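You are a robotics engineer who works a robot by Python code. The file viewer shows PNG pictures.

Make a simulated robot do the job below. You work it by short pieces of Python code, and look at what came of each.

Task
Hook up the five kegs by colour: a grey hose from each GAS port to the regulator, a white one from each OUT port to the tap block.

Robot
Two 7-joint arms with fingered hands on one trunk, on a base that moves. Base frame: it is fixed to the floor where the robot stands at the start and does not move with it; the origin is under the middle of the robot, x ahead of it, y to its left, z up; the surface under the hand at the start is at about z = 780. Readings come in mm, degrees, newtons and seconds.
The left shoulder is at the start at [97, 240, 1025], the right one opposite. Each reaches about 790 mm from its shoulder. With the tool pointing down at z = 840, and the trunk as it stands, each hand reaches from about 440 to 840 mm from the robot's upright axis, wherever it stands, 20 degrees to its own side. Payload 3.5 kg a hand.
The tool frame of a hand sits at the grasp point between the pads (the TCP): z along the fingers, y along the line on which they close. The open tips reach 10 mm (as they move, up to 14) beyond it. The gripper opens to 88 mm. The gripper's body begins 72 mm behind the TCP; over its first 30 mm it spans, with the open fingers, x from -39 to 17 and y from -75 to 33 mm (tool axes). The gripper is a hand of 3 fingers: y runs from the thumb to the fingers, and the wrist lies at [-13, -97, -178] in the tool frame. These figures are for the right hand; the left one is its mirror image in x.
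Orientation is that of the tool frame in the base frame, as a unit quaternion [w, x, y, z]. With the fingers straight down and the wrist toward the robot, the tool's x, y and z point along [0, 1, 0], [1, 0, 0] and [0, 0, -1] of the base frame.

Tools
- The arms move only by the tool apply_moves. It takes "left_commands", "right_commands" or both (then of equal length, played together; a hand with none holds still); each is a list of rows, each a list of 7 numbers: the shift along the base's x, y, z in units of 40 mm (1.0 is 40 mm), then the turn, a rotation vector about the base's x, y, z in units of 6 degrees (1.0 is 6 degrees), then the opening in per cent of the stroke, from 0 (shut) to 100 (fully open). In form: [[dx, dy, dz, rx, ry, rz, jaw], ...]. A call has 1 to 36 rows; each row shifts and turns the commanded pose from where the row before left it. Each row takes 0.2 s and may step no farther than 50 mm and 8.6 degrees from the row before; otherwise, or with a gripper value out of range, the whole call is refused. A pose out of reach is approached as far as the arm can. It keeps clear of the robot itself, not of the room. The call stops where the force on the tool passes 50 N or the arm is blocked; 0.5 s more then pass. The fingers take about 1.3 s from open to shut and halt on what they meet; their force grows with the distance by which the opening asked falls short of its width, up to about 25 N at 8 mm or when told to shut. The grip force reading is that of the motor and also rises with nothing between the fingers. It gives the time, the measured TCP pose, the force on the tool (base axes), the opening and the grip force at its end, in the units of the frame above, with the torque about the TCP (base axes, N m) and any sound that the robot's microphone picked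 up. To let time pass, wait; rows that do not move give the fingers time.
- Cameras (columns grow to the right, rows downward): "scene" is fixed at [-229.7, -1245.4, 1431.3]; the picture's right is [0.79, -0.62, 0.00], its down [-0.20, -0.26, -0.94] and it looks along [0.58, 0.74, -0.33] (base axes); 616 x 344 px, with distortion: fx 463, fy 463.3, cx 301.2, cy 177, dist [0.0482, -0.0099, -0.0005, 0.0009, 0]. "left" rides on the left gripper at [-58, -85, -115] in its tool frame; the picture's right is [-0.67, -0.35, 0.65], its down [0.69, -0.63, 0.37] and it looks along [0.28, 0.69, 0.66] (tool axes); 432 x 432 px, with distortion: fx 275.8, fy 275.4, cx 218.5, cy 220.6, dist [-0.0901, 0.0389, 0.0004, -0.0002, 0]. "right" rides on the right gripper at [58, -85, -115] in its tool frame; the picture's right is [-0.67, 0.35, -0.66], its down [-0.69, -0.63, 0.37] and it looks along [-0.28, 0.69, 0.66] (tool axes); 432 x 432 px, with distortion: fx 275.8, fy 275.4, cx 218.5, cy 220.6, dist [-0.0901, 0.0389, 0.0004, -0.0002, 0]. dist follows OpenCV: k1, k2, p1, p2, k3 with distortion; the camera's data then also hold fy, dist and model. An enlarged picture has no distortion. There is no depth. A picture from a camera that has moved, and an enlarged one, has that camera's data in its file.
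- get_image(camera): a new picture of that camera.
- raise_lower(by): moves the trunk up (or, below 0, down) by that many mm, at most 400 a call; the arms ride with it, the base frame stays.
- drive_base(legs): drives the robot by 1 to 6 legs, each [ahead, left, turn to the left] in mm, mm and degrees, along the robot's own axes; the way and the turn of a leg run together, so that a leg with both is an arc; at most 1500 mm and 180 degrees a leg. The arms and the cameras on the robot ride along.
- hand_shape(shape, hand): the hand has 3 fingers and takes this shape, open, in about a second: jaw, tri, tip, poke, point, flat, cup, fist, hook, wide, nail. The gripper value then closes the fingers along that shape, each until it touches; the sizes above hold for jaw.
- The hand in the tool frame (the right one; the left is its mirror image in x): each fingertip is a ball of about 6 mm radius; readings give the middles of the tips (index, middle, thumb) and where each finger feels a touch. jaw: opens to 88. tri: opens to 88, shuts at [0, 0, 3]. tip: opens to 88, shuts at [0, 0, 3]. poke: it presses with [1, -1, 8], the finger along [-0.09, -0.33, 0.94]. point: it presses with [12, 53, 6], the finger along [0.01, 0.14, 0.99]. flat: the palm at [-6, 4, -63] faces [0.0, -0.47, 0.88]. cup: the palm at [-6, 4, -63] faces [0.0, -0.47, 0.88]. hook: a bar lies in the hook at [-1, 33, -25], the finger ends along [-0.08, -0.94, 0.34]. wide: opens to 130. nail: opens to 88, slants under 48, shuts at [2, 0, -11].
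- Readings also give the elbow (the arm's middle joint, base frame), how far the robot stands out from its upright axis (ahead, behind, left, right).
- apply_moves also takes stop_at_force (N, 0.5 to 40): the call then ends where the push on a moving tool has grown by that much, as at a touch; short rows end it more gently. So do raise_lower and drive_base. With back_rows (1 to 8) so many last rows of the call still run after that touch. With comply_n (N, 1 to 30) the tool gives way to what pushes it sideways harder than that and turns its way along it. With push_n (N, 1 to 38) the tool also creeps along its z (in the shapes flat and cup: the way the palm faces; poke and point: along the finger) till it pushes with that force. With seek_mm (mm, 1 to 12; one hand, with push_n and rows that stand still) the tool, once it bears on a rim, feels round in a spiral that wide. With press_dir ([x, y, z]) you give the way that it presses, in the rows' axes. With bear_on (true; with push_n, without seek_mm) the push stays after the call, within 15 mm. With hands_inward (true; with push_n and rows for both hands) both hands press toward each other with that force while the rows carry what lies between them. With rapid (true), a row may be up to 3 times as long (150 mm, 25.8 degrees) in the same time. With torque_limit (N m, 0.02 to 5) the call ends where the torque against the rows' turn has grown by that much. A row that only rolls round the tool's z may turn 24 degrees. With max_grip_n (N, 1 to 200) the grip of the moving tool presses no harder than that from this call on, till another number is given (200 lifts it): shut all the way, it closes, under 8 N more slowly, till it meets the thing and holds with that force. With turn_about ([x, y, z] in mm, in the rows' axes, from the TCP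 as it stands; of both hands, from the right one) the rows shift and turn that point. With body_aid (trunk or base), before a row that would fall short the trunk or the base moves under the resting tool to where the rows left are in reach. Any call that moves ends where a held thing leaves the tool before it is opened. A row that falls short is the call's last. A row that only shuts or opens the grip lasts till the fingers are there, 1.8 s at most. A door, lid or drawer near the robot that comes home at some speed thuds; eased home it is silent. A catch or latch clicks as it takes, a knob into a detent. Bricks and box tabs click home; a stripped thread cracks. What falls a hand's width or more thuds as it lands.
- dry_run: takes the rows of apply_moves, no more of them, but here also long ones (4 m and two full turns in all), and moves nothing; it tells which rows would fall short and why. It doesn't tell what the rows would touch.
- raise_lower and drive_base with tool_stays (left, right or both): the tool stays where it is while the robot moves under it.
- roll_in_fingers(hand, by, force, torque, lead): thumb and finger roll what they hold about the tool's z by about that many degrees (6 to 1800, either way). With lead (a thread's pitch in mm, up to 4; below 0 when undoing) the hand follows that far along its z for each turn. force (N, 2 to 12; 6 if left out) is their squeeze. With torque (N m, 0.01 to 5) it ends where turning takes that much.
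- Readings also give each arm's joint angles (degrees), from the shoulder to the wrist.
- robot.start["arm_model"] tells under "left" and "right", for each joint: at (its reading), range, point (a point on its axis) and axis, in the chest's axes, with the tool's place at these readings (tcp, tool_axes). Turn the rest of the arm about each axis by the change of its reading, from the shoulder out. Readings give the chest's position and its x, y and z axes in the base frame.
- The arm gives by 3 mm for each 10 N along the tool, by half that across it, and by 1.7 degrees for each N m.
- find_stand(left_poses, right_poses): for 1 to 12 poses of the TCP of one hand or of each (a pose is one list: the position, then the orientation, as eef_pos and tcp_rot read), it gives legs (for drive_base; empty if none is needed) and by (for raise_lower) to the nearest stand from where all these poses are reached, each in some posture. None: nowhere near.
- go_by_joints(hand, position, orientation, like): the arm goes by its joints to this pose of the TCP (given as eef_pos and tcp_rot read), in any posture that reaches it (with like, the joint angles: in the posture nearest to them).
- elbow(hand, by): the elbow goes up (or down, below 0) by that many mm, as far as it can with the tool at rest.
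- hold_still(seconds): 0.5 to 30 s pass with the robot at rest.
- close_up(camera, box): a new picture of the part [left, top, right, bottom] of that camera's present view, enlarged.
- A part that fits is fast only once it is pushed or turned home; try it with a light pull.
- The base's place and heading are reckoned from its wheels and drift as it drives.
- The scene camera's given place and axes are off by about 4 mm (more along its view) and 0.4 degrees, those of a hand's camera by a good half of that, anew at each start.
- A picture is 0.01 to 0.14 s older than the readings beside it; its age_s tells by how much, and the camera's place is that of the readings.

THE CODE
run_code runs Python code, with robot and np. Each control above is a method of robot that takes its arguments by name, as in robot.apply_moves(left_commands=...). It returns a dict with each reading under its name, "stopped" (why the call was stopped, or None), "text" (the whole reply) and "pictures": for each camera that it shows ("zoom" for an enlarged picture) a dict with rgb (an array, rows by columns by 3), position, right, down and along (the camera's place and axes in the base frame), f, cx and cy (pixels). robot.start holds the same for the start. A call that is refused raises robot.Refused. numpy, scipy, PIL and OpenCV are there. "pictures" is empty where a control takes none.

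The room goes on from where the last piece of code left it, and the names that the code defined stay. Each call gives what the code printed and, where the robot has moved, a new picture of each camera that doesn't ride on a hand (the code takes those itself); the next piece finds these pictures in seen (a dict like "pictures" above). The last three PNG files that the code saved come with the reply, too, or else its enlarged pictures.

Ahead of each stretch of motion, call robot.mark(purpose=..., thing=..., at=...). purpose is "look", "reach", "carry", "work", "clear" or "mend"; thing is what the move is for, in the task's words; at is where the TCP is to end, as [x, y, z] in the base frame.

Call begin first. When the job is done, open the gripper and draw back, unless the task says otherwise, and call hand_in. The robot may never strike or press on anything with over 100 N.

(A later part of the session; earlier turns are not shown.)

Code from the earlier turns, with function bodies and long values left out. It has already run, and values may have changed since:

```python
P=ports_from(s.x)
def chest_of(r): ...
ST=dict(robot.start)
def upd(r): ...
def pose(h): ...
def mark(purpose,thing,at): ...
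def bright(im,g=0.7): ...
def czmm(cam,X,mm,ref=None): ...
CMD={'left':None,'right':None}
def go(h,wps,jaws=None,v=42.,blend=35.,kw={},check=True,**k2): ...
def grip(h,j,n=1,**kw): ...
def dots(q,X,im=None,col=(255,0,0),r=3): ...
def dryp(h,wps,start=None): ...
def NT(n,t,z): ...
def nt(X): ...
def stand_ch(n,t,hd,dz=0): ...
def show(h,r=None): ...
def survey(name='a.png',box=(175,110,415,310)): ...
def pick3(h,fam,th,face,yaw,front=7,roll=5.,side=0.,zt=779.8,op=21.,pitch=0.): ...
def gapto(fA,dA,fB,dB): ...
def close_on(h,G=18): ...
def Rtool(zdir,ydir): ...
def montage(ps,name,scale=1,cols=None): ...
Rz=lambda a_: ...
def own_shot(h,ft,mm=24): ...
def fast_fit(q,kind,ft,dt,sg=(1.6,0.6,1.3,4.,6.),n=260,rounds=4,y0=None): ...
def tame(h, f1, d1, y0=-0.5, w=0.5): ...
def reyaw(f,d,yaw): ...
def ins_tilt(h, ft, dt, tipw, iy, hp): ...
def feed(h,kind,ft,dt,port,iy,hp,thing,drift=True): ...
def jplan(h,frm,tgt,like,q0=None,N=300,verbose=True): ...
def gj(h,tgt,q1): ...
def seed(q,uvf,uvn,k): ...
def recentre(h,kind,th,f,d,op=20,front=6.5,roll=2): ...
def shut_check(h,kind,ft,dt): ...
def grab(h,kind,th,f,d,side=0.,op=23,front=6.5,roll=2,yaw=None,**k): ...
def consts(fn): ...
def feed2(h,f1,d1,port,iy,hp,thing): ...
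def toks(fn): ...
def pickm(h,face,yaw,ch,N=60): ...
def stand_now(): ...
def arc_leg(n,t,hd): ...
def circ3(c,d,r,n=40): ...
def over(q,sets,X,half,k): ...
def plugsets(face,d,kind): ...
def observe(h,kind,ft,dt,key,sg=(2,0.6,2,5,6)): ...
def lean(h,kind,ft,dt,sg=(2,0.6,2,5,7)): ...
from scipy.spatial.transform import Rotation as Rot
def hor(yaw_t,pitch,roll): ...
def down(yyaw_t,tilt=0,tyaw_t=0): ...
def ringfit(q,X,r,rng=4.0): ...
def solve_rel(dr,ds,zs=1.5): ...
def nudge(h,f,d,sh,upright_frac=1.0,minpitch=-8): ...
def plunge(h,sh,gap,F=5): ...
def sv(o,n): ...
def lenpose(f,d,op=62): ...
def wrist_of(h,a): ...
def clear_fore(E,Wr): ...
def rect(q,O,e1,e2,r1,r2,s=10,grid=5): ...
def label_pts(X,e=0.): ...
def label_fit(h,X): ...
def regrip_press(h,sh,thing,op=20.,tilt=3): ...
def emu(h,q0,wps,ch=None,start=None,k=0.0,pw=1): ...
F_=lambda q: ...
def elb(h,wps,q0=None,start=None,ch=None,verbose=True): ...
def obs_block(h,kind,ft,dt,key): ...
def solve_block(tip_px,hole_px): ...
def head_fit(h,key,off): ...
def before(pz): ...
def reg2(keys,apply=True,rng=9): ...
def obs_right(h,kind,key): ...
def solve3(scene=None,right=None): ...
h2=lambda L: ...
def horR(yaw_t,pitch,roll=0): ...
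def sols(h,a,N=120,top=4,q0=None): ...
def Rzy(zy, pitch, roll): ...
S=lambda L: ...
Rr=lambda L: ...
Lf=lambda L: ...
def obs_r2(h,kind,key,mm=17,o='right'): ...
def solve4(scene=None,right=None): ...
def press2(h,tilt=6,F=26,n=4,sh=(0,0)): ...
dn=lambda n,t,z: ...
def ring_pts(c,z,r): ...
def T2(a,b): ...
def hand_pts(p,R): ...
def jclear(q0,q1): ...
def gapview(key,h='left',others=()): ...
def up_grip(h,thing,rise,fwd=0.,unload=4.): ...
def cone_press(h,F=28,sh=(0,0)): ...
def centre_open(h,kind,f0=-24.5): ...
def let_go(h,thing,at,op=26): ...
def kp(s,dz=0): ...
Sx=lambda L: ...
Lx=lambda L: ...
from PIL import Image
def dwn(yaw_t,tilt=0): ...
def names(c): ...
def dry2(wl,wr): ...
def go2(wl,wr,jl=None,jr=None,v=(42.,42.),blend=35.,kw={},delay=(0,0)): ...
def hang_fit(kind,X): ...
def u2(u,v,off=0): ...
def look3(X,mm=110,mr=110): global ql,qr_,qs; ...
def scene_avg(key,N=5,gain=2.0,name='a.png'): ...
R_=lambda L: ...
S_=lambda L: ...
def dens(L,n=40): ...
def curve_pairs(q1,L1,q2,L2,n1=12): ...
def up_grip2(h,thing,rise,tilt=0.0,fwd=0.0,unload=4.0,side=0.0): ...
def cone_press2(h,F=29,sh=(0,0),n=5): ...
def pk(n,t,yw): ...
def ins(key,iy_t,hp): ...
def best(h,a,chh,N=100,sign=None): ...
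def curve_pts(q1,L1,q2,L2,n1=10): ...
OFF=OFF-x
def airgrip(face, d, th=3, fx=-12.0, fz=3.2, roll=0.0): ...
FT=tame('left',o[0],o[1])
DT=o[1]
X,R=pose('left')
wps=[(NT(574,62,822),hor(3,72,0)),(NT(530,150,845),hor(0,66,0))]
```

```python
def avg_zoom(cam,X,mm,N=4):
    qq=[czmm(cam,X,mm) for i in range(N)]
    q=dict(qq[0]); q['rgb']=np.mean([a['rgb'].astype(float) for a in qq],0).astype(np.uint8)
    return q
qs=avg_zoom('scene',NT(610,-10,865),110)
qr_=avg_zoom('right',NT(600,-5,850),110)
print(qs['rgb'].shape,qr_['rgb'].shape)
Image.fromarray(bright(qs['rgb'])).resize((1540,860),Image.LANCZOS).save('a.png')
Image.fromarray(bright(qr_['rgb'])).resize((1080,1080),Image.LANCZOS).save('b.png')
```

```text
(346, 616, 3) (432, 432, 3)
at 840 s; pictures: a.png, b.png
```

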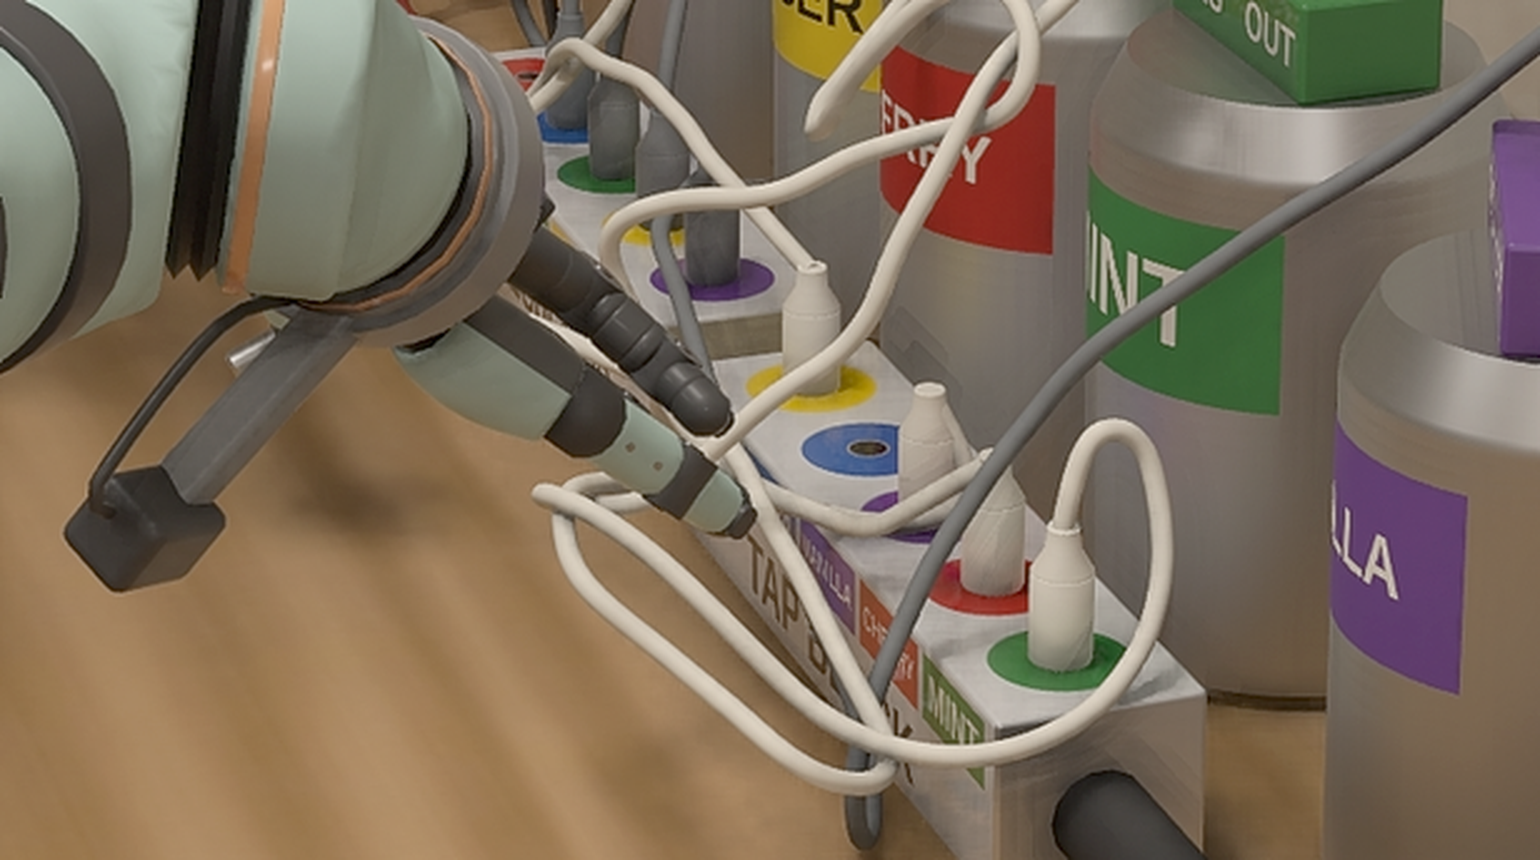

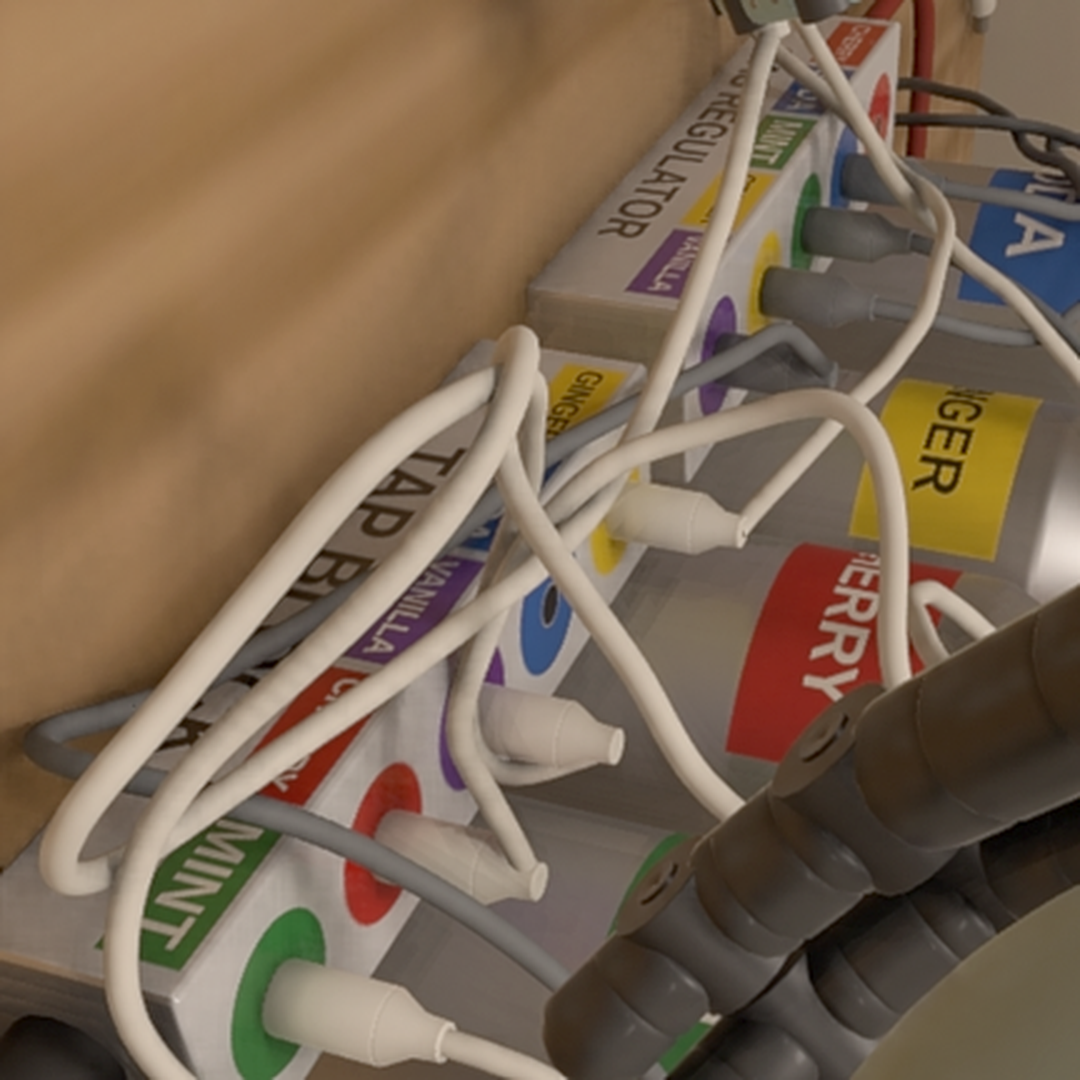

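```python
w1=[(NT(500,135,890),hor(0,52,0)),(NT(490,85,945),hor(0,35,0))]
print(elb('left',w1)); print(dryp('left',w1))
print(toks(ins)); print(toks(stand_ch))
chC=stand_ch(-15,-40,-10)
for iy in (-10,-20,-30):
    print(iy,best('left',ins('Ovanilla',iy,0),chC))
print(arc_leg(-15,-40,-10))
print(toks(ins_tilt))
```

```text
end [ 65.  56. -37. 136.  63. -79.   4.] elbow [325. 449. 955.] min clear 170 min ez 949 err 0.0 margin 8
  end [ 64.  55. -36. 136.  63. -81.   3.] elbow [324. 446. 947.] min clear 168 min ez 947 err 0.0 margin 8
  end [ 64.  55. -36. 136.  63. -81.   3.] elbow [324. 446. 947.] min clear 167 min ez 947 err 0.0 margin 8
  end [ 64.  54. -35. 136.  63. -82.   2.] elbow [324. 444. 943.] min clear 163 min ez 943 err 0.0 margin 8
163.10670773903666
v 42 5 every row is in reach
left fingertips at the last pose, as now bent (base frame): [[489.0, -86.0, 937.0], [496.0, -89.0, 950.0], [497.0, -66.0, 943.0]]
True
ins_tilt + NULL 'left' ftn dtn P key BINARY_SUBSCR BUILD_LIST (0, 0, 0) LIST_EXTEND + iy_t 18.6 - hp CALL 0 BINARY_SUBSCR RETURN_VALUE
Rot from_euler + NULL|self 'z' hd 18.6 - True ('degrees',) CALL_KW as_matrix + NULL|self CALL Rz NT + NULL n, t dz CALL Rz CH0 0 BINARY_SUBSCR @ + Rz CH0 1 BINARY_SUBSCR @ BUILD_TUPLE RETURN_VALUE
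-10  [104, 40, -82, 76, -2, -24, 23] m63 c244 | [127, 35, -121, 75, 142, 34, -117] m22 c244 |
-20  [103, 42, -82, 72, -37, -8, 49] m65 c244 | [112, 42, -98, 72, 115, 16, -104] m49 c244 |
-30  [83, 29, -35, 64, 108, -31, -121] m51 c171 | [104, 42, -84, 65, 27, 16, -27] m63 c244 |
[26.994079992168878, -84.70920185187413, -6.100000000000001]
ins_pose + NULL h 'B' 5 np asarray + NULL|self tipw CALL 0 0 PIN BUILD_LIST + iy, ft dt CALL b np degrees + NULL|self np arcsin + NULL|self b 1 BINARY_SUBSCR (2, 2) BINARY_SUBSCR UNARY_NEGATIVE CALL CALL th float + NULL np clip + NULL|self hp, th - 0 10 CALL CALL tau unit + NULL np cross + NULL|self UP hv + NULL iy CALL CALL CALL ax about + NULL b np asarray + NULL|self tipw float CALL Rot from_rotvec + NULL|self ax np radians + NULL|self tau CALL * CALL as_matrix + NULL|self CALL CALL tau BUILD_TUPLE RETURN_VALUE
at 840 s; pictures: scene
```

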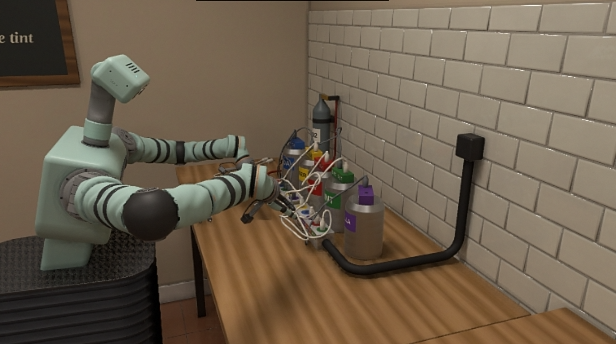

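```python
w1=[(NT(515,130,890),hor(2,52,0)),(NT(515,85,945),hor(4,35,0))]
print(elb('left',w1))
print(toks(elb))
Rz6=Rot.from_euler('z',-6.1,degrees=True).as_matrix()
B0=NT(-31.5,47.3,0); C0=NT(-15,-40,0)
aft=(Rz6@(w1[-1][0]-B0)+C0,Rz6@w1[-1][1]); print(nt(aft[0]))
for iyt in (0,-6):
    hov,tau=ins_tilt('left',FT,DT,P['Ovanilla']+OFF+[0,0,12],iyt-18.6,0)
    print(nt(hov[0]))
    w2=[(NT(570,-160,1000),hor(iyt,12,0)),(NT(680,-195,1022),hor(iyt,2,0)),hov]
    print(elb('left',w2,q0=[62,55,-36,130,63,-78,3],start=aft,ch=chC))
```

```text
end [ 67.  54. -39. 132.  61. -81.   6.] elbow [333. 438. 955.] min clear 169 min ez 949 err 0.0 margin 12
  end [ 66.  53. -37. 132.  61. -82.   5.] elbow [332. 435. 948.] min clear 168 min ez 948 err 0.0 margin 12
  end [ 66.  53. -37. 132.  61. -82.   5.] elbow [332. 435. 948.] min clear 168 min ez 948 err 0.0 margin 12
  end [ 66.  52. -36. 132.  61. -83.   4.] elbow [332. 433. 944.] min clear 164 min ez 944 err 0.0 margin 12
164.14267359642758
q0 to L1 ST h '_joint angles' + BINARY_SUBSCR to L2 q0 q0 999 worst ((1, 3), (1, 1), (3, 3), (7, 3)) GET_ITER to L5 UNPACK_SEQUENCE pw, k emu + NULL h, q0 wps, ch start, k pw ('ch', 'start', 'k', 'pw') CALL_KW o min + NULL worst, o None None BUILD_SLICE 10 BUILD_TUPLE BINARY_SUBSCR min + NULL|self CALL CALL worst verbose TO_BOOL to L4 to L3 print + NULL '  end' o -1 None 7 BUILD_SLICE BUILD_TUPLE BINARY_SUBSCR round + NULL|self CALL 'elbow' nt + NULL o -1 7 10 BUILD_SLICE BUILD_TUPLE BINARY_SUBSCR CALL round + NULL|self CALL 'min clear %.0f' o None None BUILD_SLICE 10 BUILD_TUPLE BINARY_SUBSCR min + NULL|self CALL % 'min ez %.0f' o None None BUILD_SLICE 9 BUILD_TUPLE BINARY_SUBSCR min + NULL|self CALL % 'err %.1f' o None None BUILD_SLICE 11 BUILD_TUPLE BINARY_SUBSCR max + NULL|self CALL % 'margin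 %.0f' margin + NULL h, o None None BUILD_SLICE None 7 BUILD_SLICE BUILD_TUPLE BINARY_SUBSCR CALL min + NULL|self CALL % CALL to L3 END_FOR worst RETURN_VALUE
[532.41 -60.59 945.  ]
[ 739.2  -199.9  1012.86]
  end [ 90.  29. -52.  75.  17. -42. -16.] elbow [438. 149. 979.] min clear 159 min ez 939 err 0.0 margin 13
  end [ 91.  30. -54.  75.  17. -42. -13.] elbow [439. 151. 984.] min clear 157 min ez 937 err 0.0 margin 13
  end [ 91.  30. -55.  75.  17. -41. -12.] elbow [439. 152. 987.] min clear 158 min ez 938 err 0.0 margin 13
  end [ 91.  30. -55.  75.  17. -41. -12.] elbow [439. 152. 987.] min clear 156 min ez 936 err 0.0 margin 13
156.14598708096082
[ 739.25 -199.73 1012.86]
  end [ 89.  31. -52.  75.  22. -33. -24.] elbow [439. 162. 980.] min clear 158 min ez 937 err 0.0 margin 13
  end [ 89.  31. -52.  75.  22. -33. -24.] elbow [439. 163. 981.] min clear 155 min ez 935 err 0.0 margin 13
  end [ 89.  31. -52.  75.  22. -33. -24.] elbow [439. 163. 982.] min clear 156 min ez 936 err 0.0 margin 13
  end [ 89.  31. -52.  75.  22. -33. -24.] elbow [439. 163. 982.] min clear 154 min ez 934 err 0.0 margin 13
153.9553493783436
at 840 s; pictures: none, as the robot has not moved
```

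```python
r=go('left',w1,v=36,kw=dict(stop_at_force=3))
if not r['stopped']:
    r=robot.drive_base(legs=[arc_leg(-15,-40,-10)],stop_at_force=3); upd(r); CMD['left']=CMD['right']=None
    print(r['stopped']); show('left',r); print(stand_now())
look3(NT(620,-40,900),220,220)
```

```text
t 845.4  l p [515.6, -82.6, 943.8] F [-0.1, -0.1, 0.2] w 8.6 gf 14.0 q [66, 53, -36, 132, 62, -82, 4] ez 945
   | left_touch: [[-2.5, 6.7, 2.7], [9.7, 7.5, 3.5], [1.0, -7.9, 2.8]]
   | stops so far: 1
   err [ 0.4  1.1 -1.2] ang 0.79 rows 7
None
t 847.6  l p [483.8, -227.4, 944.5] F [-0.1, 0.1, 0.0] w 8.2 gf 14.1 q [66, 53, -36, 132, 62, -82, 4] ez 946
(array([-20.14, -43.92,   0.  ]), -10.2)
at 848 s; pictures: scene, a.png, b.png
```

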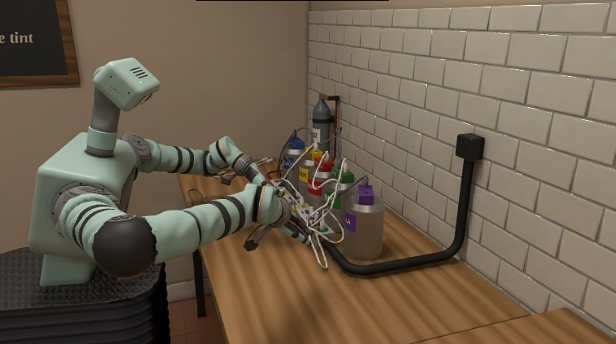

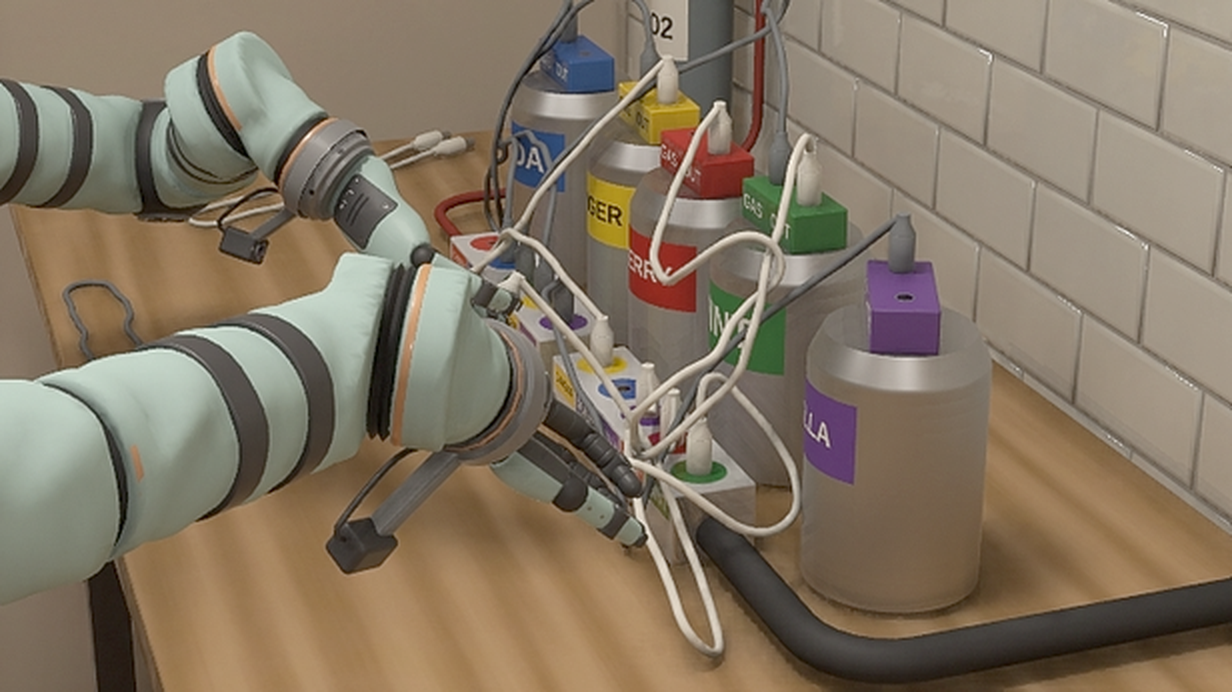

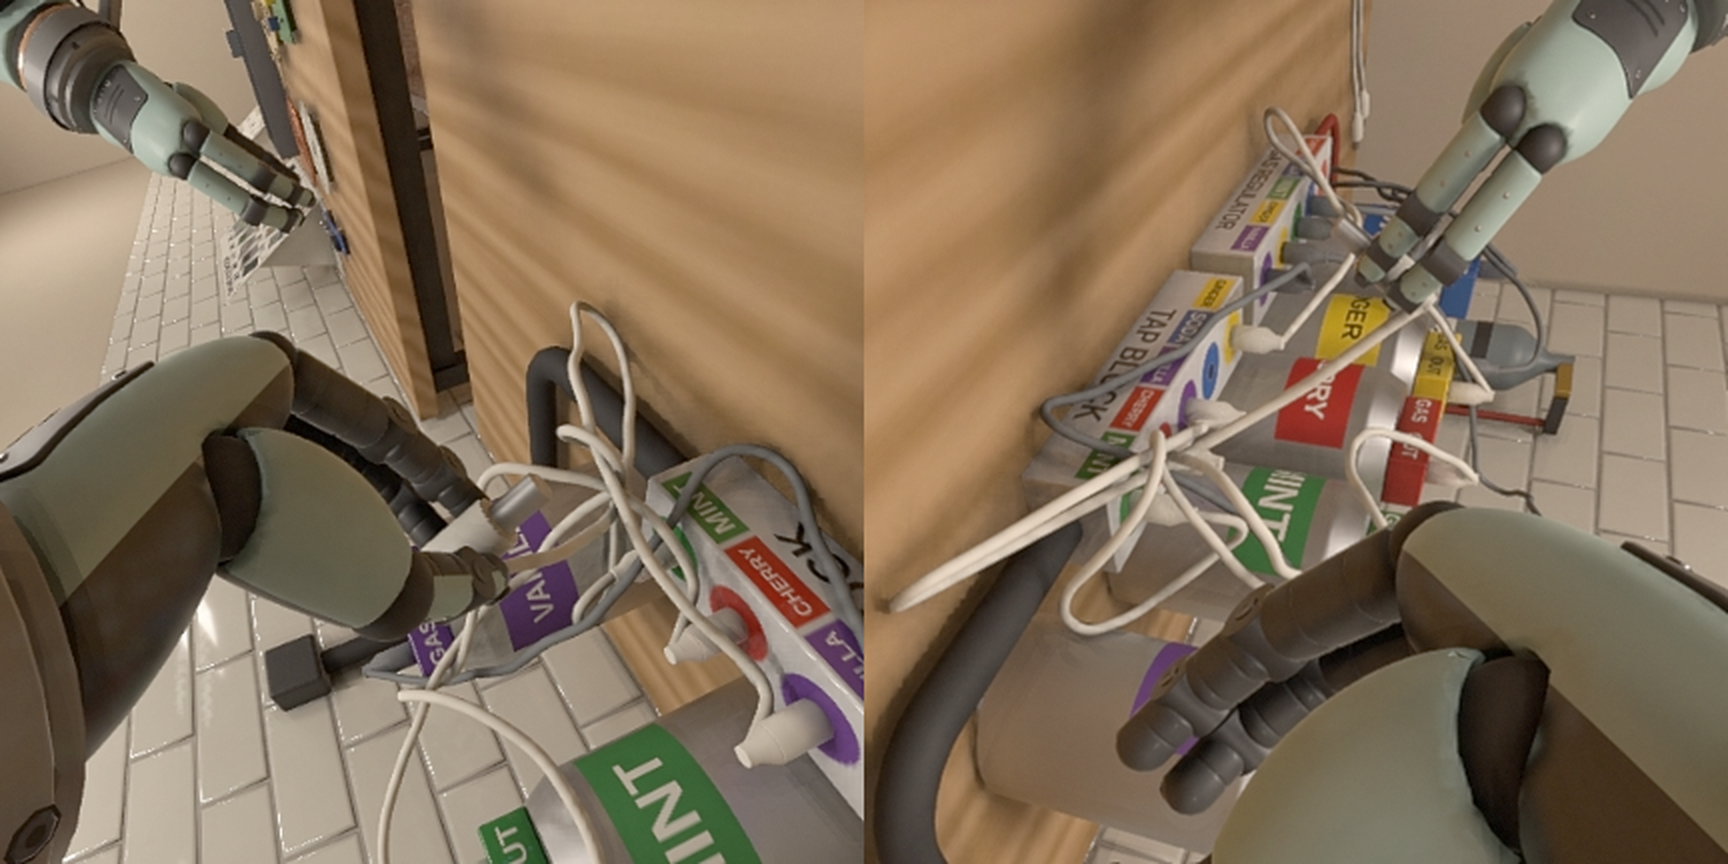

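```python
print(toks(reg2))
ch=chest_of(ST)
print(reg2(['Tvanilla','Tcherry'],apply=False))
```

```text
BUILD_LIST D keys GET_ITER to L5 k czmm + NULL 'right' P k BINARY_SUBSCR 14 CALL q, k 0 BINARY_SUBSCR 'GR' CONTAINS_OP to L2 3.2 to L3 4.75 r_ ringfit + NULL q P k BINARY_SUBSCR r_, rng CALL UNPACK_SEQUENCE h_, sc onz + NULL q proj + NULL q P k BINARY_SUBSCR None BINARY_SUBSCR CALL 0 BINARY_SUBSCR h_ + P k BINARY_SUBSCR 2 BINARY_SUBSCR CALL P k BINARY_SUBSCR - dX print + NULL k, dX round + NULL|self 1 CALL '%.0f' sc % CALL sc 12 bool(>) to L4 to L1 D append + NULL|self dX CALL to L1 END_FOR np median + NULL|self D 0 CALL m P 'Tsoda' BINARY_SUBSCR P0 'Tsoda' BINARY_SUBSCR - cur apply TO_BOOL to L6 setframe + NULL cur, m + 0.0 CALL print + NULL 'frame' cur, m + round + NULL|self 1 CALL CALL m RETURN_VALUE
Tvanilla [9.8 8.5 0. ] 5
Tcherry [21.9 16.5  0. ] 1
numpy/_core/fromnumeric.py:3860: RuntimeWarning: Mean of empty slice.
  return _methods._mean(a, axis=axis, dtype=dtype,
numpy/_core/_methods.py:144: RuntimeWarning: invalid value encountered in scalar divide
  ret = ret.dtype.type(ret / rcount)
nan
at 848 s; pictures: 2640_zoom.png, 2642_zoom.png
```

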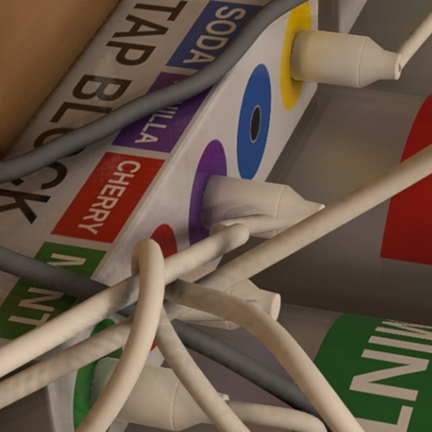

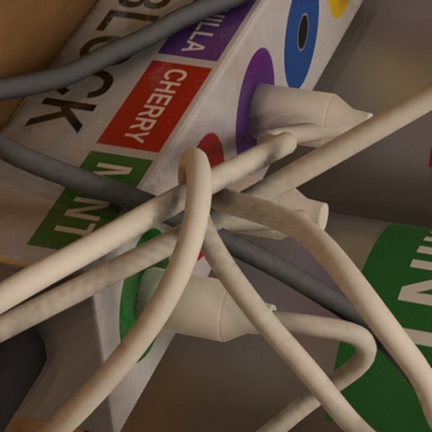

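```python
print(reg2(['Tsoda'],apply=False))
print(toks(obs_block)); print(toks(solve3)); print(toks(own_shot))
```

```text
Tsoda [-8.8 -5.9  0. ] 22
[-8.79 -5.87  0.  ]
k qs x0 y0 lean + NULL h, kind ft, dt (2, 0.6, 1.5, 4, 6) ('sg',) CALL_KW UNPACK_SEQUENCE f2, d1 dw pose + NULL h CALL UNPACK_SEQUENCE p, R p, R f2 @ + face P key BINARY_SUBSCR X key 0 BINARY_SUBSCR 'RT' CONTAINS_OP to L1 label_fit + NULL h, X OFF + CALL to L2 head_fit + NULL h, key OFF CALL UNPACK_SEQUENCE u, du dz, im face 15.6 dw * + X - OFF - tip print + NULL 'tip-port model' tip round + NULL|self 1 CALL 'pitch %.1f' np degrees + NULL|self np arcsin + NULL|self R (2, 2) BINARY_SUBSCR UNARY_NEGATIVE CALL CALL % CALL czmm + NULL 'scene' X BUILD_LIST (0, 0, 8) LIST_EXTEND + 12 CALL qs 8 k 45 hf np array + NULL|self np eye + NULL|self 3 CALL GET_ITER e SWAP BUILD_LIST SWAP GET_ITER to L4 e proj + NULL qs X e + None BINARY_SUBSCR CALL 0 BINARY_SUBSCR proj + NULL qs X None BINARY_SUBSCR CALL 0 BINARY_SUBSCR - LIST_APPEND to L3 END_FOR SWAP e CALL T k * J proj + NULL qs X BUILD_LIST (0, 0, 8) LIST_EXTEND + None BINARY_SUBSCR CALL 0 BINARY_SUBSCR uv0 int + NULL uv0 0 BINARY_SUBSCR hf - CALL int + NULL uv0 1 BINARY_SUBSCR hf - CALL SWAP x0 y0 k qs x0 y0 BUILD_TUPLE <code object <lambda> at 0x7f443bb20270, file "code216", line 28> MAKE_FUNCTION closure g print + NULL 'scene: tip px' g face OFF - dw 14.8 * + CALL round + NULL|self CALL 'hole px' g X CALL round + NULL|self CALL CALL OB update + NULL|self u, du dz tip J g face OFF - dw 14.8 * + CALL g X CALL f2, d1 qs ('u', 'du', 'dz', 'tip', 'Js', 'tpx', 'hpx', 'f', 'd', 'qs') CALL_KW plugsets + NULL face OFF - dw, kind CALL circ3 + NULL X UP DIM kind BINARY_SUBSCR 'r' BINARY_SUBSCR 1.0 + CALL (255, 0, 0) BUILD_TUPLE BUILD_LIST + sets over + NULL qs sets X BUILD_LIST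 (0, 0, 8) LIST_EXTEND + hf k CALL big np concatenate + NULL|self cv2 resize + NULL|self np asarray + NULL|self OB 'im' BINARY_SUBSCR CALL astype + NULL|self np uint8 CALL (360, 360) CALL cv2 resize + NULL|self im (360, 360) CALL BUILD_LIST 0 CALL side sv + NULL np concatenate + NULL|self big side BUILD_LIST 1 CALL 'a.png' CALL f2, d1 BUILD_TUPLE RETURN_VALUE SWAP SWAP e RERAISE
OB 'u' BINARY_SUBSCR 1.5 * BUILD_LIST (0, 0, 1.0) LIST_EXTEND BUILD_LIST A OB 'du' BINARY_SUBSCR UNARY_NEGATIVE 1.5 * OB 'dz' BINARY_SUBSCR UNARY_NEGATIVE BUILD_LIST y scene to L1 A list + NULL OB 'Js' BINARY_SUBSCR 12 / CALL += A, y list + NULL np array + NULL|self scene 0 BINARY_SUBSCR CALL OB 'tpx' BINARY_SUBSCR - np array + NULL|self scene 1 BINARY_SUBSCR CALL OB 'hpx' BINARY_SUBSCR - - 12 / CALL += y right to L2 A list + NULL OB 'Jr' BINARY_SUBSCR 12 / CALL += A, y list + NULL np array + NULL|self right 0 BINARY_SUBSCR CALL OB 'tpr' BINARY_SUBSCR - np array + NULL|self right 1 BINARY_SUBSCR CALL OB 'hpr' BINARY_SUBSCR - - 12 / CALL += y np array + NULL|self A CALL A np array + NULL|self y CALL y np linalg lstsq + NULL|self A, y None ('rcond',) CALL_KW 0 BINARY_SUBSCR x print + NULL 'resid' x round + NULL|self 1 CALL 'fit err' A, x @ y - round + NULL|self 1 CALL 'tip-hole' OB 'tip' BINARY_SUBSCR x + round + NULL|self 1 CALL CALL x OB 'tip' BINARY_SUBSCR x + BUILD_TUPLE RETURN_VALUE
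pose + NULL h CALL UNPACK_SEQUENCE p, R h 'right' bool(==) to L1 1 to L2 -1 m np array + NULL|self 58 m * -85 -115.0 BUILD_LIST CALL cp np array + NULL|self -0.67 0.35 m * -0.66 m * BUILD_LIST -0.69 m * -0.63 0.37 BUILD_LIST -0.28 m * 0.69 0.66 BUILD_LIST BUILD_LIST CALL Rt, Rt np asarray + NULL|self ft CALL cp - @ c 218.5 275.8 c 0 BINARY_SUBSCR * c 2 BINARY_SUBSCR / + 220.6 275.4 c 1 BINARY_SUBSCR * c 2 BINARY_SUBSCR / + v, u mm 275.8 * c 2 BINARY_SUBSCR / half cor + NULL robot close_up + NULL|self h int + NULL u, half - CALL int + NULL v, half - CALL int + NULL u, half + CALL int + NULL v, half + CALL BUILD_LIST ('camera', 'box') CALL_KW 'pictures' BINARY_SUBSCR 'zoom' BINARY_SUBSCR h CALL q, p R BUILD_TUPLE q 'tool' STORE_SUBSCR q RETURN_VALUE
at 848 s; pictures: 2644_zoom.png
```

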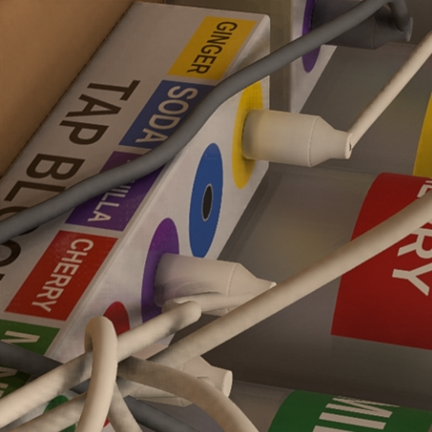

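```python
qa=czmm('right',P['Tsoda'],45); qb=czmm('left',P['Tcherry']+[0,0,15],50)
pts=np.array([P[k]+OFF+[0,0,z] for k in ('Tginger','Tsoda','Tvanilla','Tcherry','Tmint') for z in (0,35.5)])
ims=[np.asarray(dots(q,pts,r=2)) for q in (qa,qb)]
Image.fromarray(np.hstack([bright(i) for i in ims])).resize((1728,864),Image.LANCZOS).save('b.png')
```

```text
at 848 s; pictures: b.png
```

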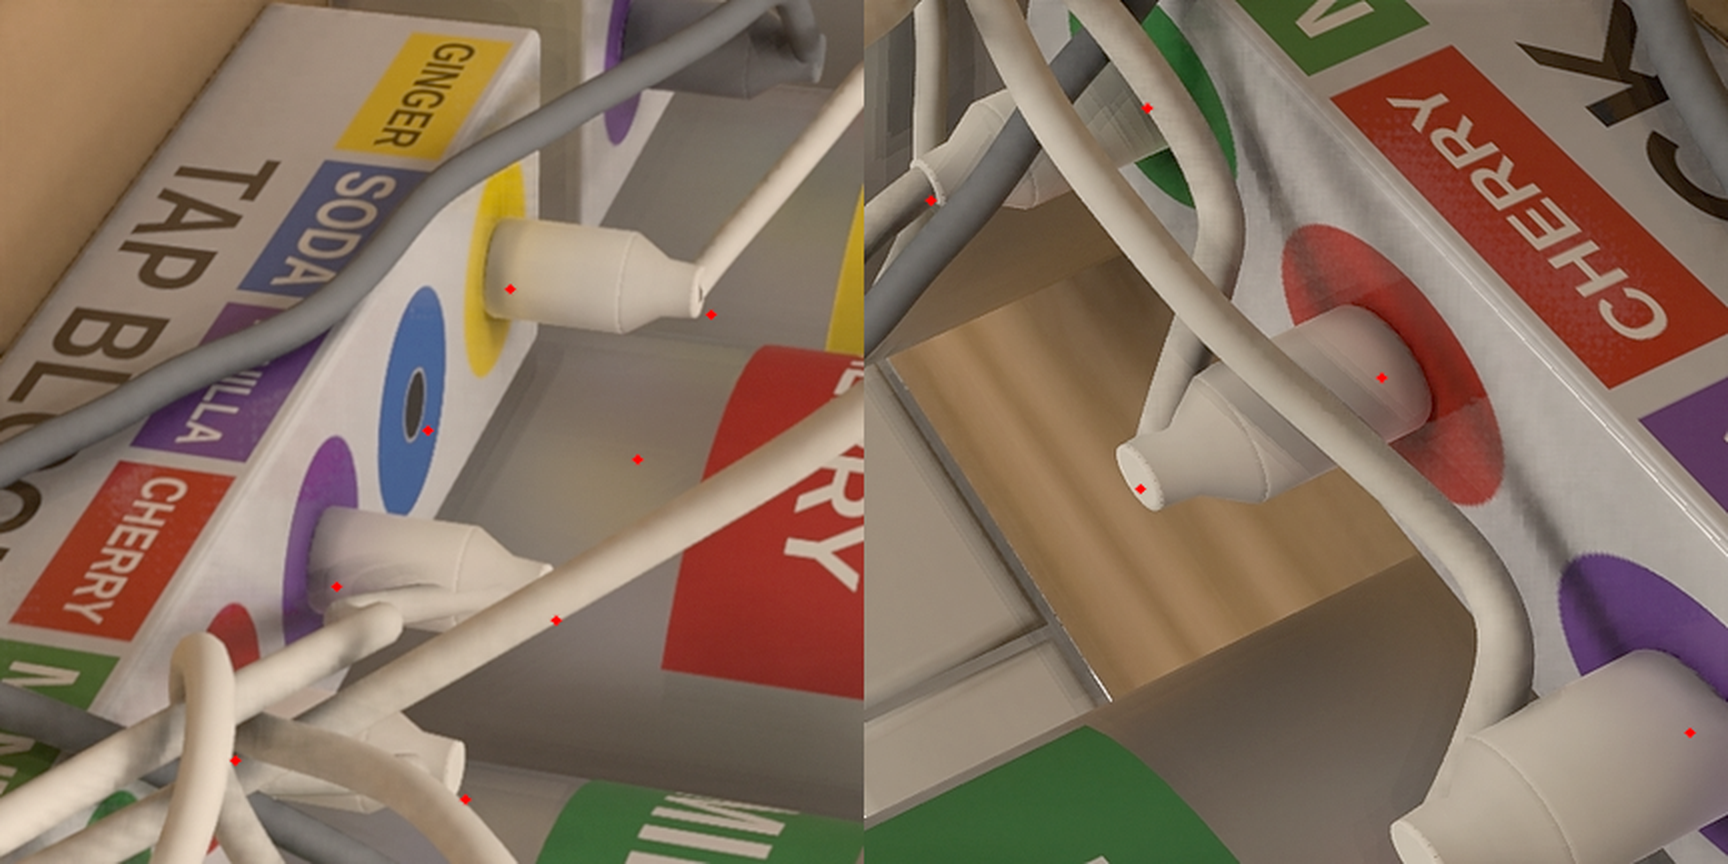

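```python
hov,tau=ins_tilt('left',FT,DT,P['Ovanilla']+OFF+[0,0,11],-21,0)
w2=[(NT(575,-160,1005),hor(-2,14,0)),(NT(675,-197,1024),hor(-2.4,2,0)),hov]
print(elb('left',w2)); print(dryp('left',w2))
mark('carry','white hose plug to the vanilla OUT port',hov[0])
r=go('left',w2,v=36,kw=dict(stop_at_force=3))
look3(NT(680,-150,950),200,200)
```

```text
end [ 87.  30. -51.  74.  17. -36. -19.] elbow [432. 152. 982.] min clear 165 min ez 944 err 0.0 margin 13
  end [ 87.  30. -52.  74.  17. -36. -18.] elbow [432. 153. 984.] min clear 162 min ez 942 err 0.0 margin 13
  end [ 88.  30. -53.  74.  17. -36. -18.] elbow [433. 153. 986.] min clear 162 min ez 942 err 0.0 margin 13
  end [ 88.  30. -52.  74.  17. -36. -18.] elbow [432. 153. 985.] min clear 161 min ez 941 err 0.0 margin 13
160.92256814254915
v 42 7 every row is in reach
left fingertips at the last pose, as now bent (base frame): [[637.0, -436.0, 1005.0], [636.0, -437.0, 1020.0], [644.0, -415.0, 1012.0]]
True
t 859.7  l p [636.4, -425.0, 1011.4] F [0.0, 0.7, -1.3] w 8.4 gf 13.8 q [87, 30, -52, 75, 16, -37, -18] ez 982
   | left_touch: [[-3.5, 7.0, 4.5], [9.4, 7.2, 3.2], [-0.5, -6.3, 3.3]]
   | stops so far: 1
   err [-0.5  0.2 -0.5] ang 0.45 rows 11
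at 860 s; pictures: scene, a.png, b.png
```

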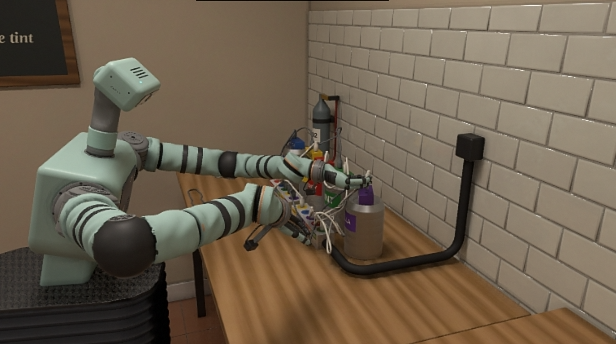

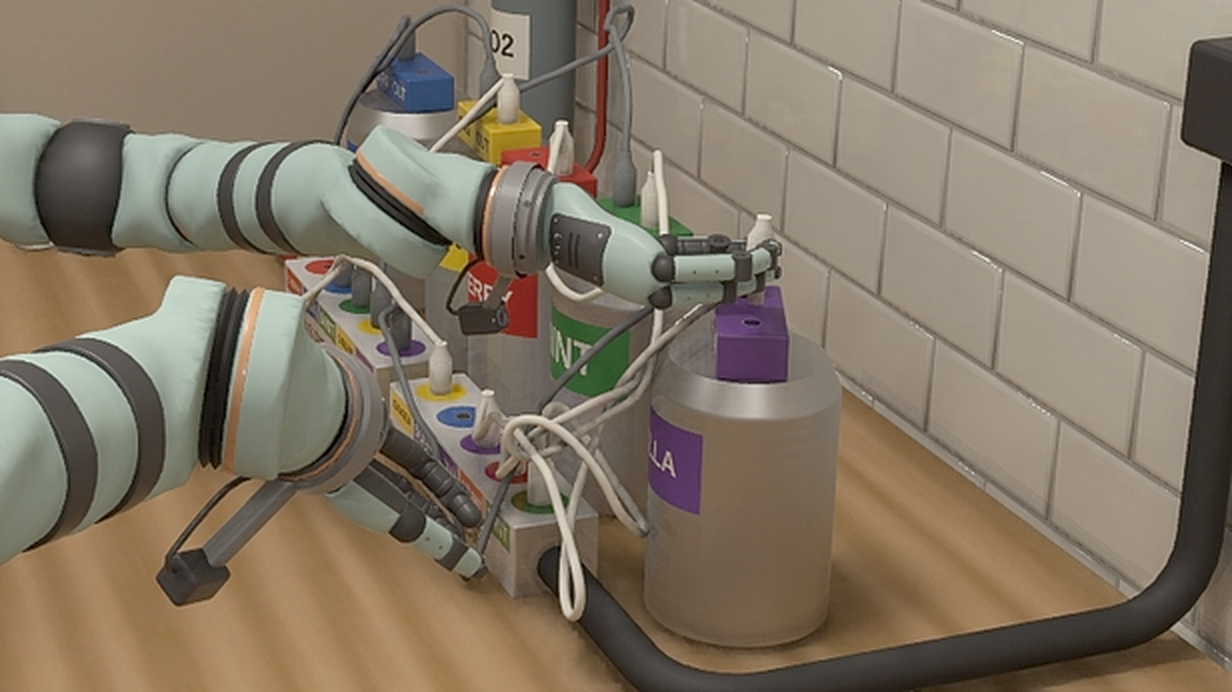

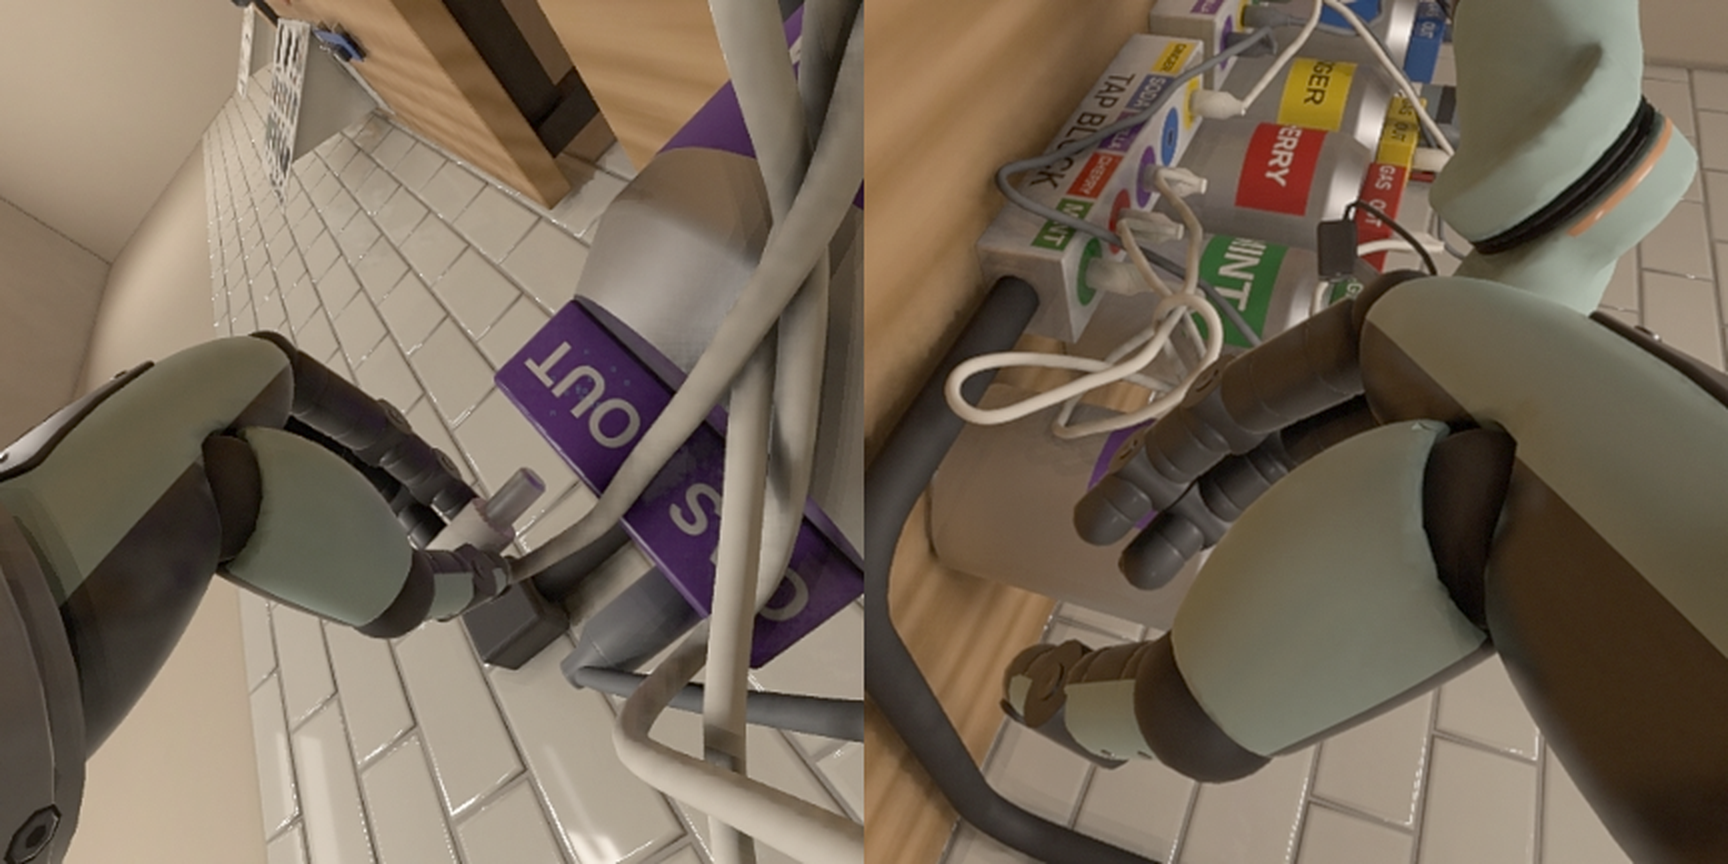

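```python
print(toks(head_fit))
f2,d1=obs_block('left','W',FT,DT,'Ovanilla')
print(f2,d1)
```

```text
C b cam e1 e2 pts q rc u P 'G' key 1 None BINARY_SLICE + BINARY_SUBSCR off + P 'O' key 1 None BINARY_SLICE + BINARY_SUBSCR off + O, G unit + NULL O, G - CALL e1 np cross + NULL|self UP e1 CALL e2 G, O + 2 / C P key BINARY_SUBSCR off + X czmm + NULL h C e2 18 * - BUILD_LIST (0, 0, -10) LIST_EXTEND + 62 CALL q np array + NULL|self q 'position' BINARY_SUBSCR CALL cam np asarray + NULL|self q 'rgb' BINARY_SUBSCR CALL astype + NULL|self np float32 CALL g (2, 1) (1, 0) (0, 1) (0, 2) (2, 0) ('vanilla', 'mint', 'cherry', 'ginger', 'soda') BUILD_CONST_KEY_MAP key 1 None BINARY_SLICE BINARY_SUBSCR col cv2 GaussianBlur + NULL|self g Ellipsis col 0 BINARY_SUBSCR BUILD_TUPLE BINARY_SUBSCR g Ellipsis col 1 BINARY_SUBSCR BUILD_TUPLE BINARY_SUBSCR - g max + NULL|self -1 CALL 25 + / (0, 0) 0.7 CALL b unit + NULL np r_ np cross + NULL|self UP X cam - CALL None 2 BINARY_SLICE 0 BUILD_TUPLE BINARY_SUBSCR CALL u 2.0 rc C cam e1 e2 rc u BUILD_TUPLE <code object pts at 0x55f27f799580, file "code217", line 8> MAKE_FUNCTION closure pts b pts q u BUILD_TUPLE <code object score at 0x7f443bfb4f30, file "code217", line 15> MAKE_FUNCTION closure score np arange + NULL|self -6 6 0.2 CALL D, D GET_ITER x SWAP BUILD_LIST SWAP GET_ITER to L2 x, score x 0 slice + NULL 0 12 CALL CALL LIST_APPEND to L1 END_FOR sl x D GET_ITER x SWAP BUILD_LIST SWAP GET_ITER to L4 x, score x 0 slice + NULL 12 24 CALL CALL LIST_APPEND to L3 END_FOR sr x D np argmax + NULL|self sl CALL BINARY_SUBSCR D np argmax + NULL|self sr CALL BINARY_SUBSCR dr, dl key 0 BINARY_SUBSCR 'G' bool(==) to L5 0.72 to L6 0.3 w, w dl * 1 w - dr * + du np arange + NULL|self -3 3 0.2 CALL Z Z np argmax + NULL|self Z GET_ITER z SWAP BUILD_LIST SWAP GET_ITER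 to L8 z score du z slice + NULL 24 None CALL CALL LIST_APPEND to L7 END_FOR SWAP z CALL BINARY_SUBSCR dz print + NULL 'head: left %.1f (%.2f) right %.1f (%.2f) -> %.1f dz %.1f' dl max + NULL sl CALL dr max + NULL sr CALL du dz BUILD_TUPLE % CALL u du dz over + NULL q pts u du * UP dz * + 0 CALL (0, 255, 0) BUILD_TUPLE BUILD_LIST C e2 18 * - BUILD_LIST (0, 0, -10) LIST_EXTEND + 215 1 CALL BUILD_TUPLE RETURN_VALUE SWAP SWAP x RERAISE SWAP SWAP x RERAISE SWAP SWAP z RERAISE
inhand [-9.27  2.25  3.75] yaw 2.4 pitch -1.2 z0 3.9 y0 1.9 sc 0.188 [0.69]
dir [-0.063, -0.003, -0.998]
head: left -3.4 (0.26) right -4.0 (0.34) -> -3.8 dz 0.6
tip-port model [-1.6 -0.4 11.4] pitch 2.1
scene: tip px [356. 307.] hole px [360. 500.]
[-9.92  1.07  2.15] [-1.    0.04 -0.02]
at 860 s; pictures: a.png
```

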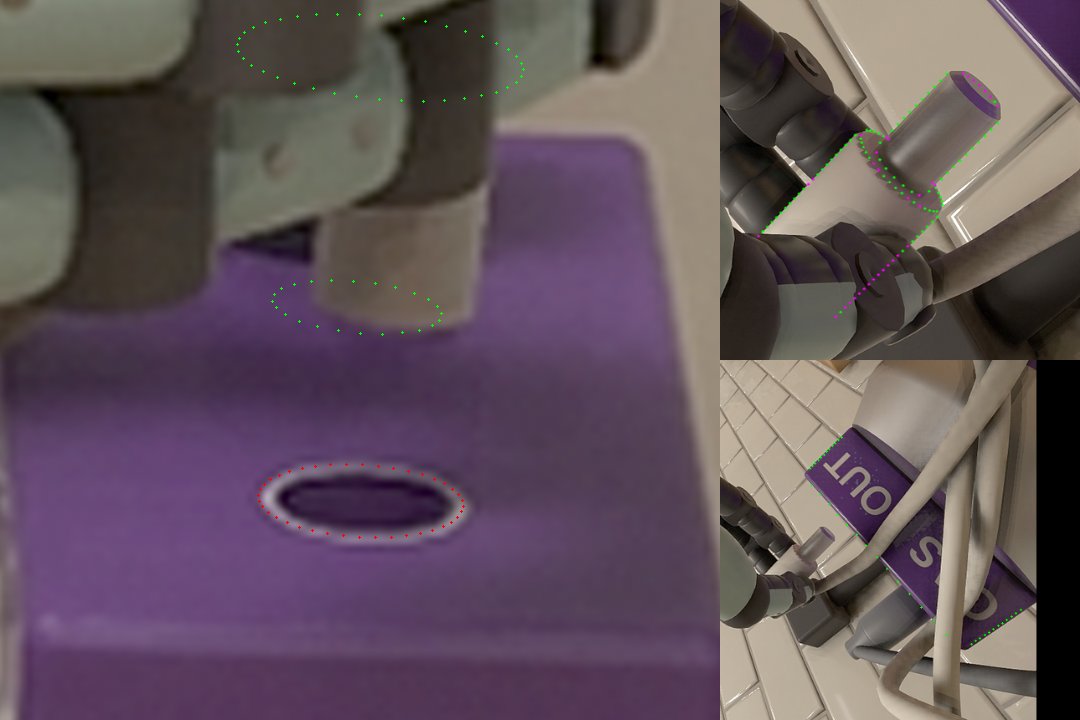

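```python
x,e=solve3(scene=((394,305),(364,503)))
nudge('left',f2,d1,[-e[0],-e[1],-(e[2]-6.5)],minpitch=-3)
OFF=OFF-x
f2,d1=obs_block('left','W',f2,d1,'Ovanilla')
```

```text
resid [ 3.8  1.  -0.8] fit err [-0.1 -0.2  0.  -0.2] tip-hole [ 2.3  0.6 10.5]
t 860.6  l p [632.8, -426.1, 1005.8] F [-0.4, 0.2, 0.4] w 8.4 gf 13.9 q [86, 28, -51, 76, 11, -37, -18] ez 976
   | left_touch: [[-4.2, 6.1, 4.2], [10.0, 7.0, 3.2], [-0.5, -7.5, 2.4]]
   | stops so far: 1
inhand [-9.59  1.18  4.21] yaw 2.5 pitch -0.8 z0 4.4 y0 0.8 sc 0.184 [0.67]
dir [0.003, 0.002, -1.0]
head: left 0.4 (0.30) right 0.4 (0.33) -> 0.4 dz -1.6
tip-port model [ 1.6 -0.2  5. ] pitch -1.0
scene: tip px [388. 399.] hole px [360. 500.]
at 861 s; pictures: scene, a.png
```

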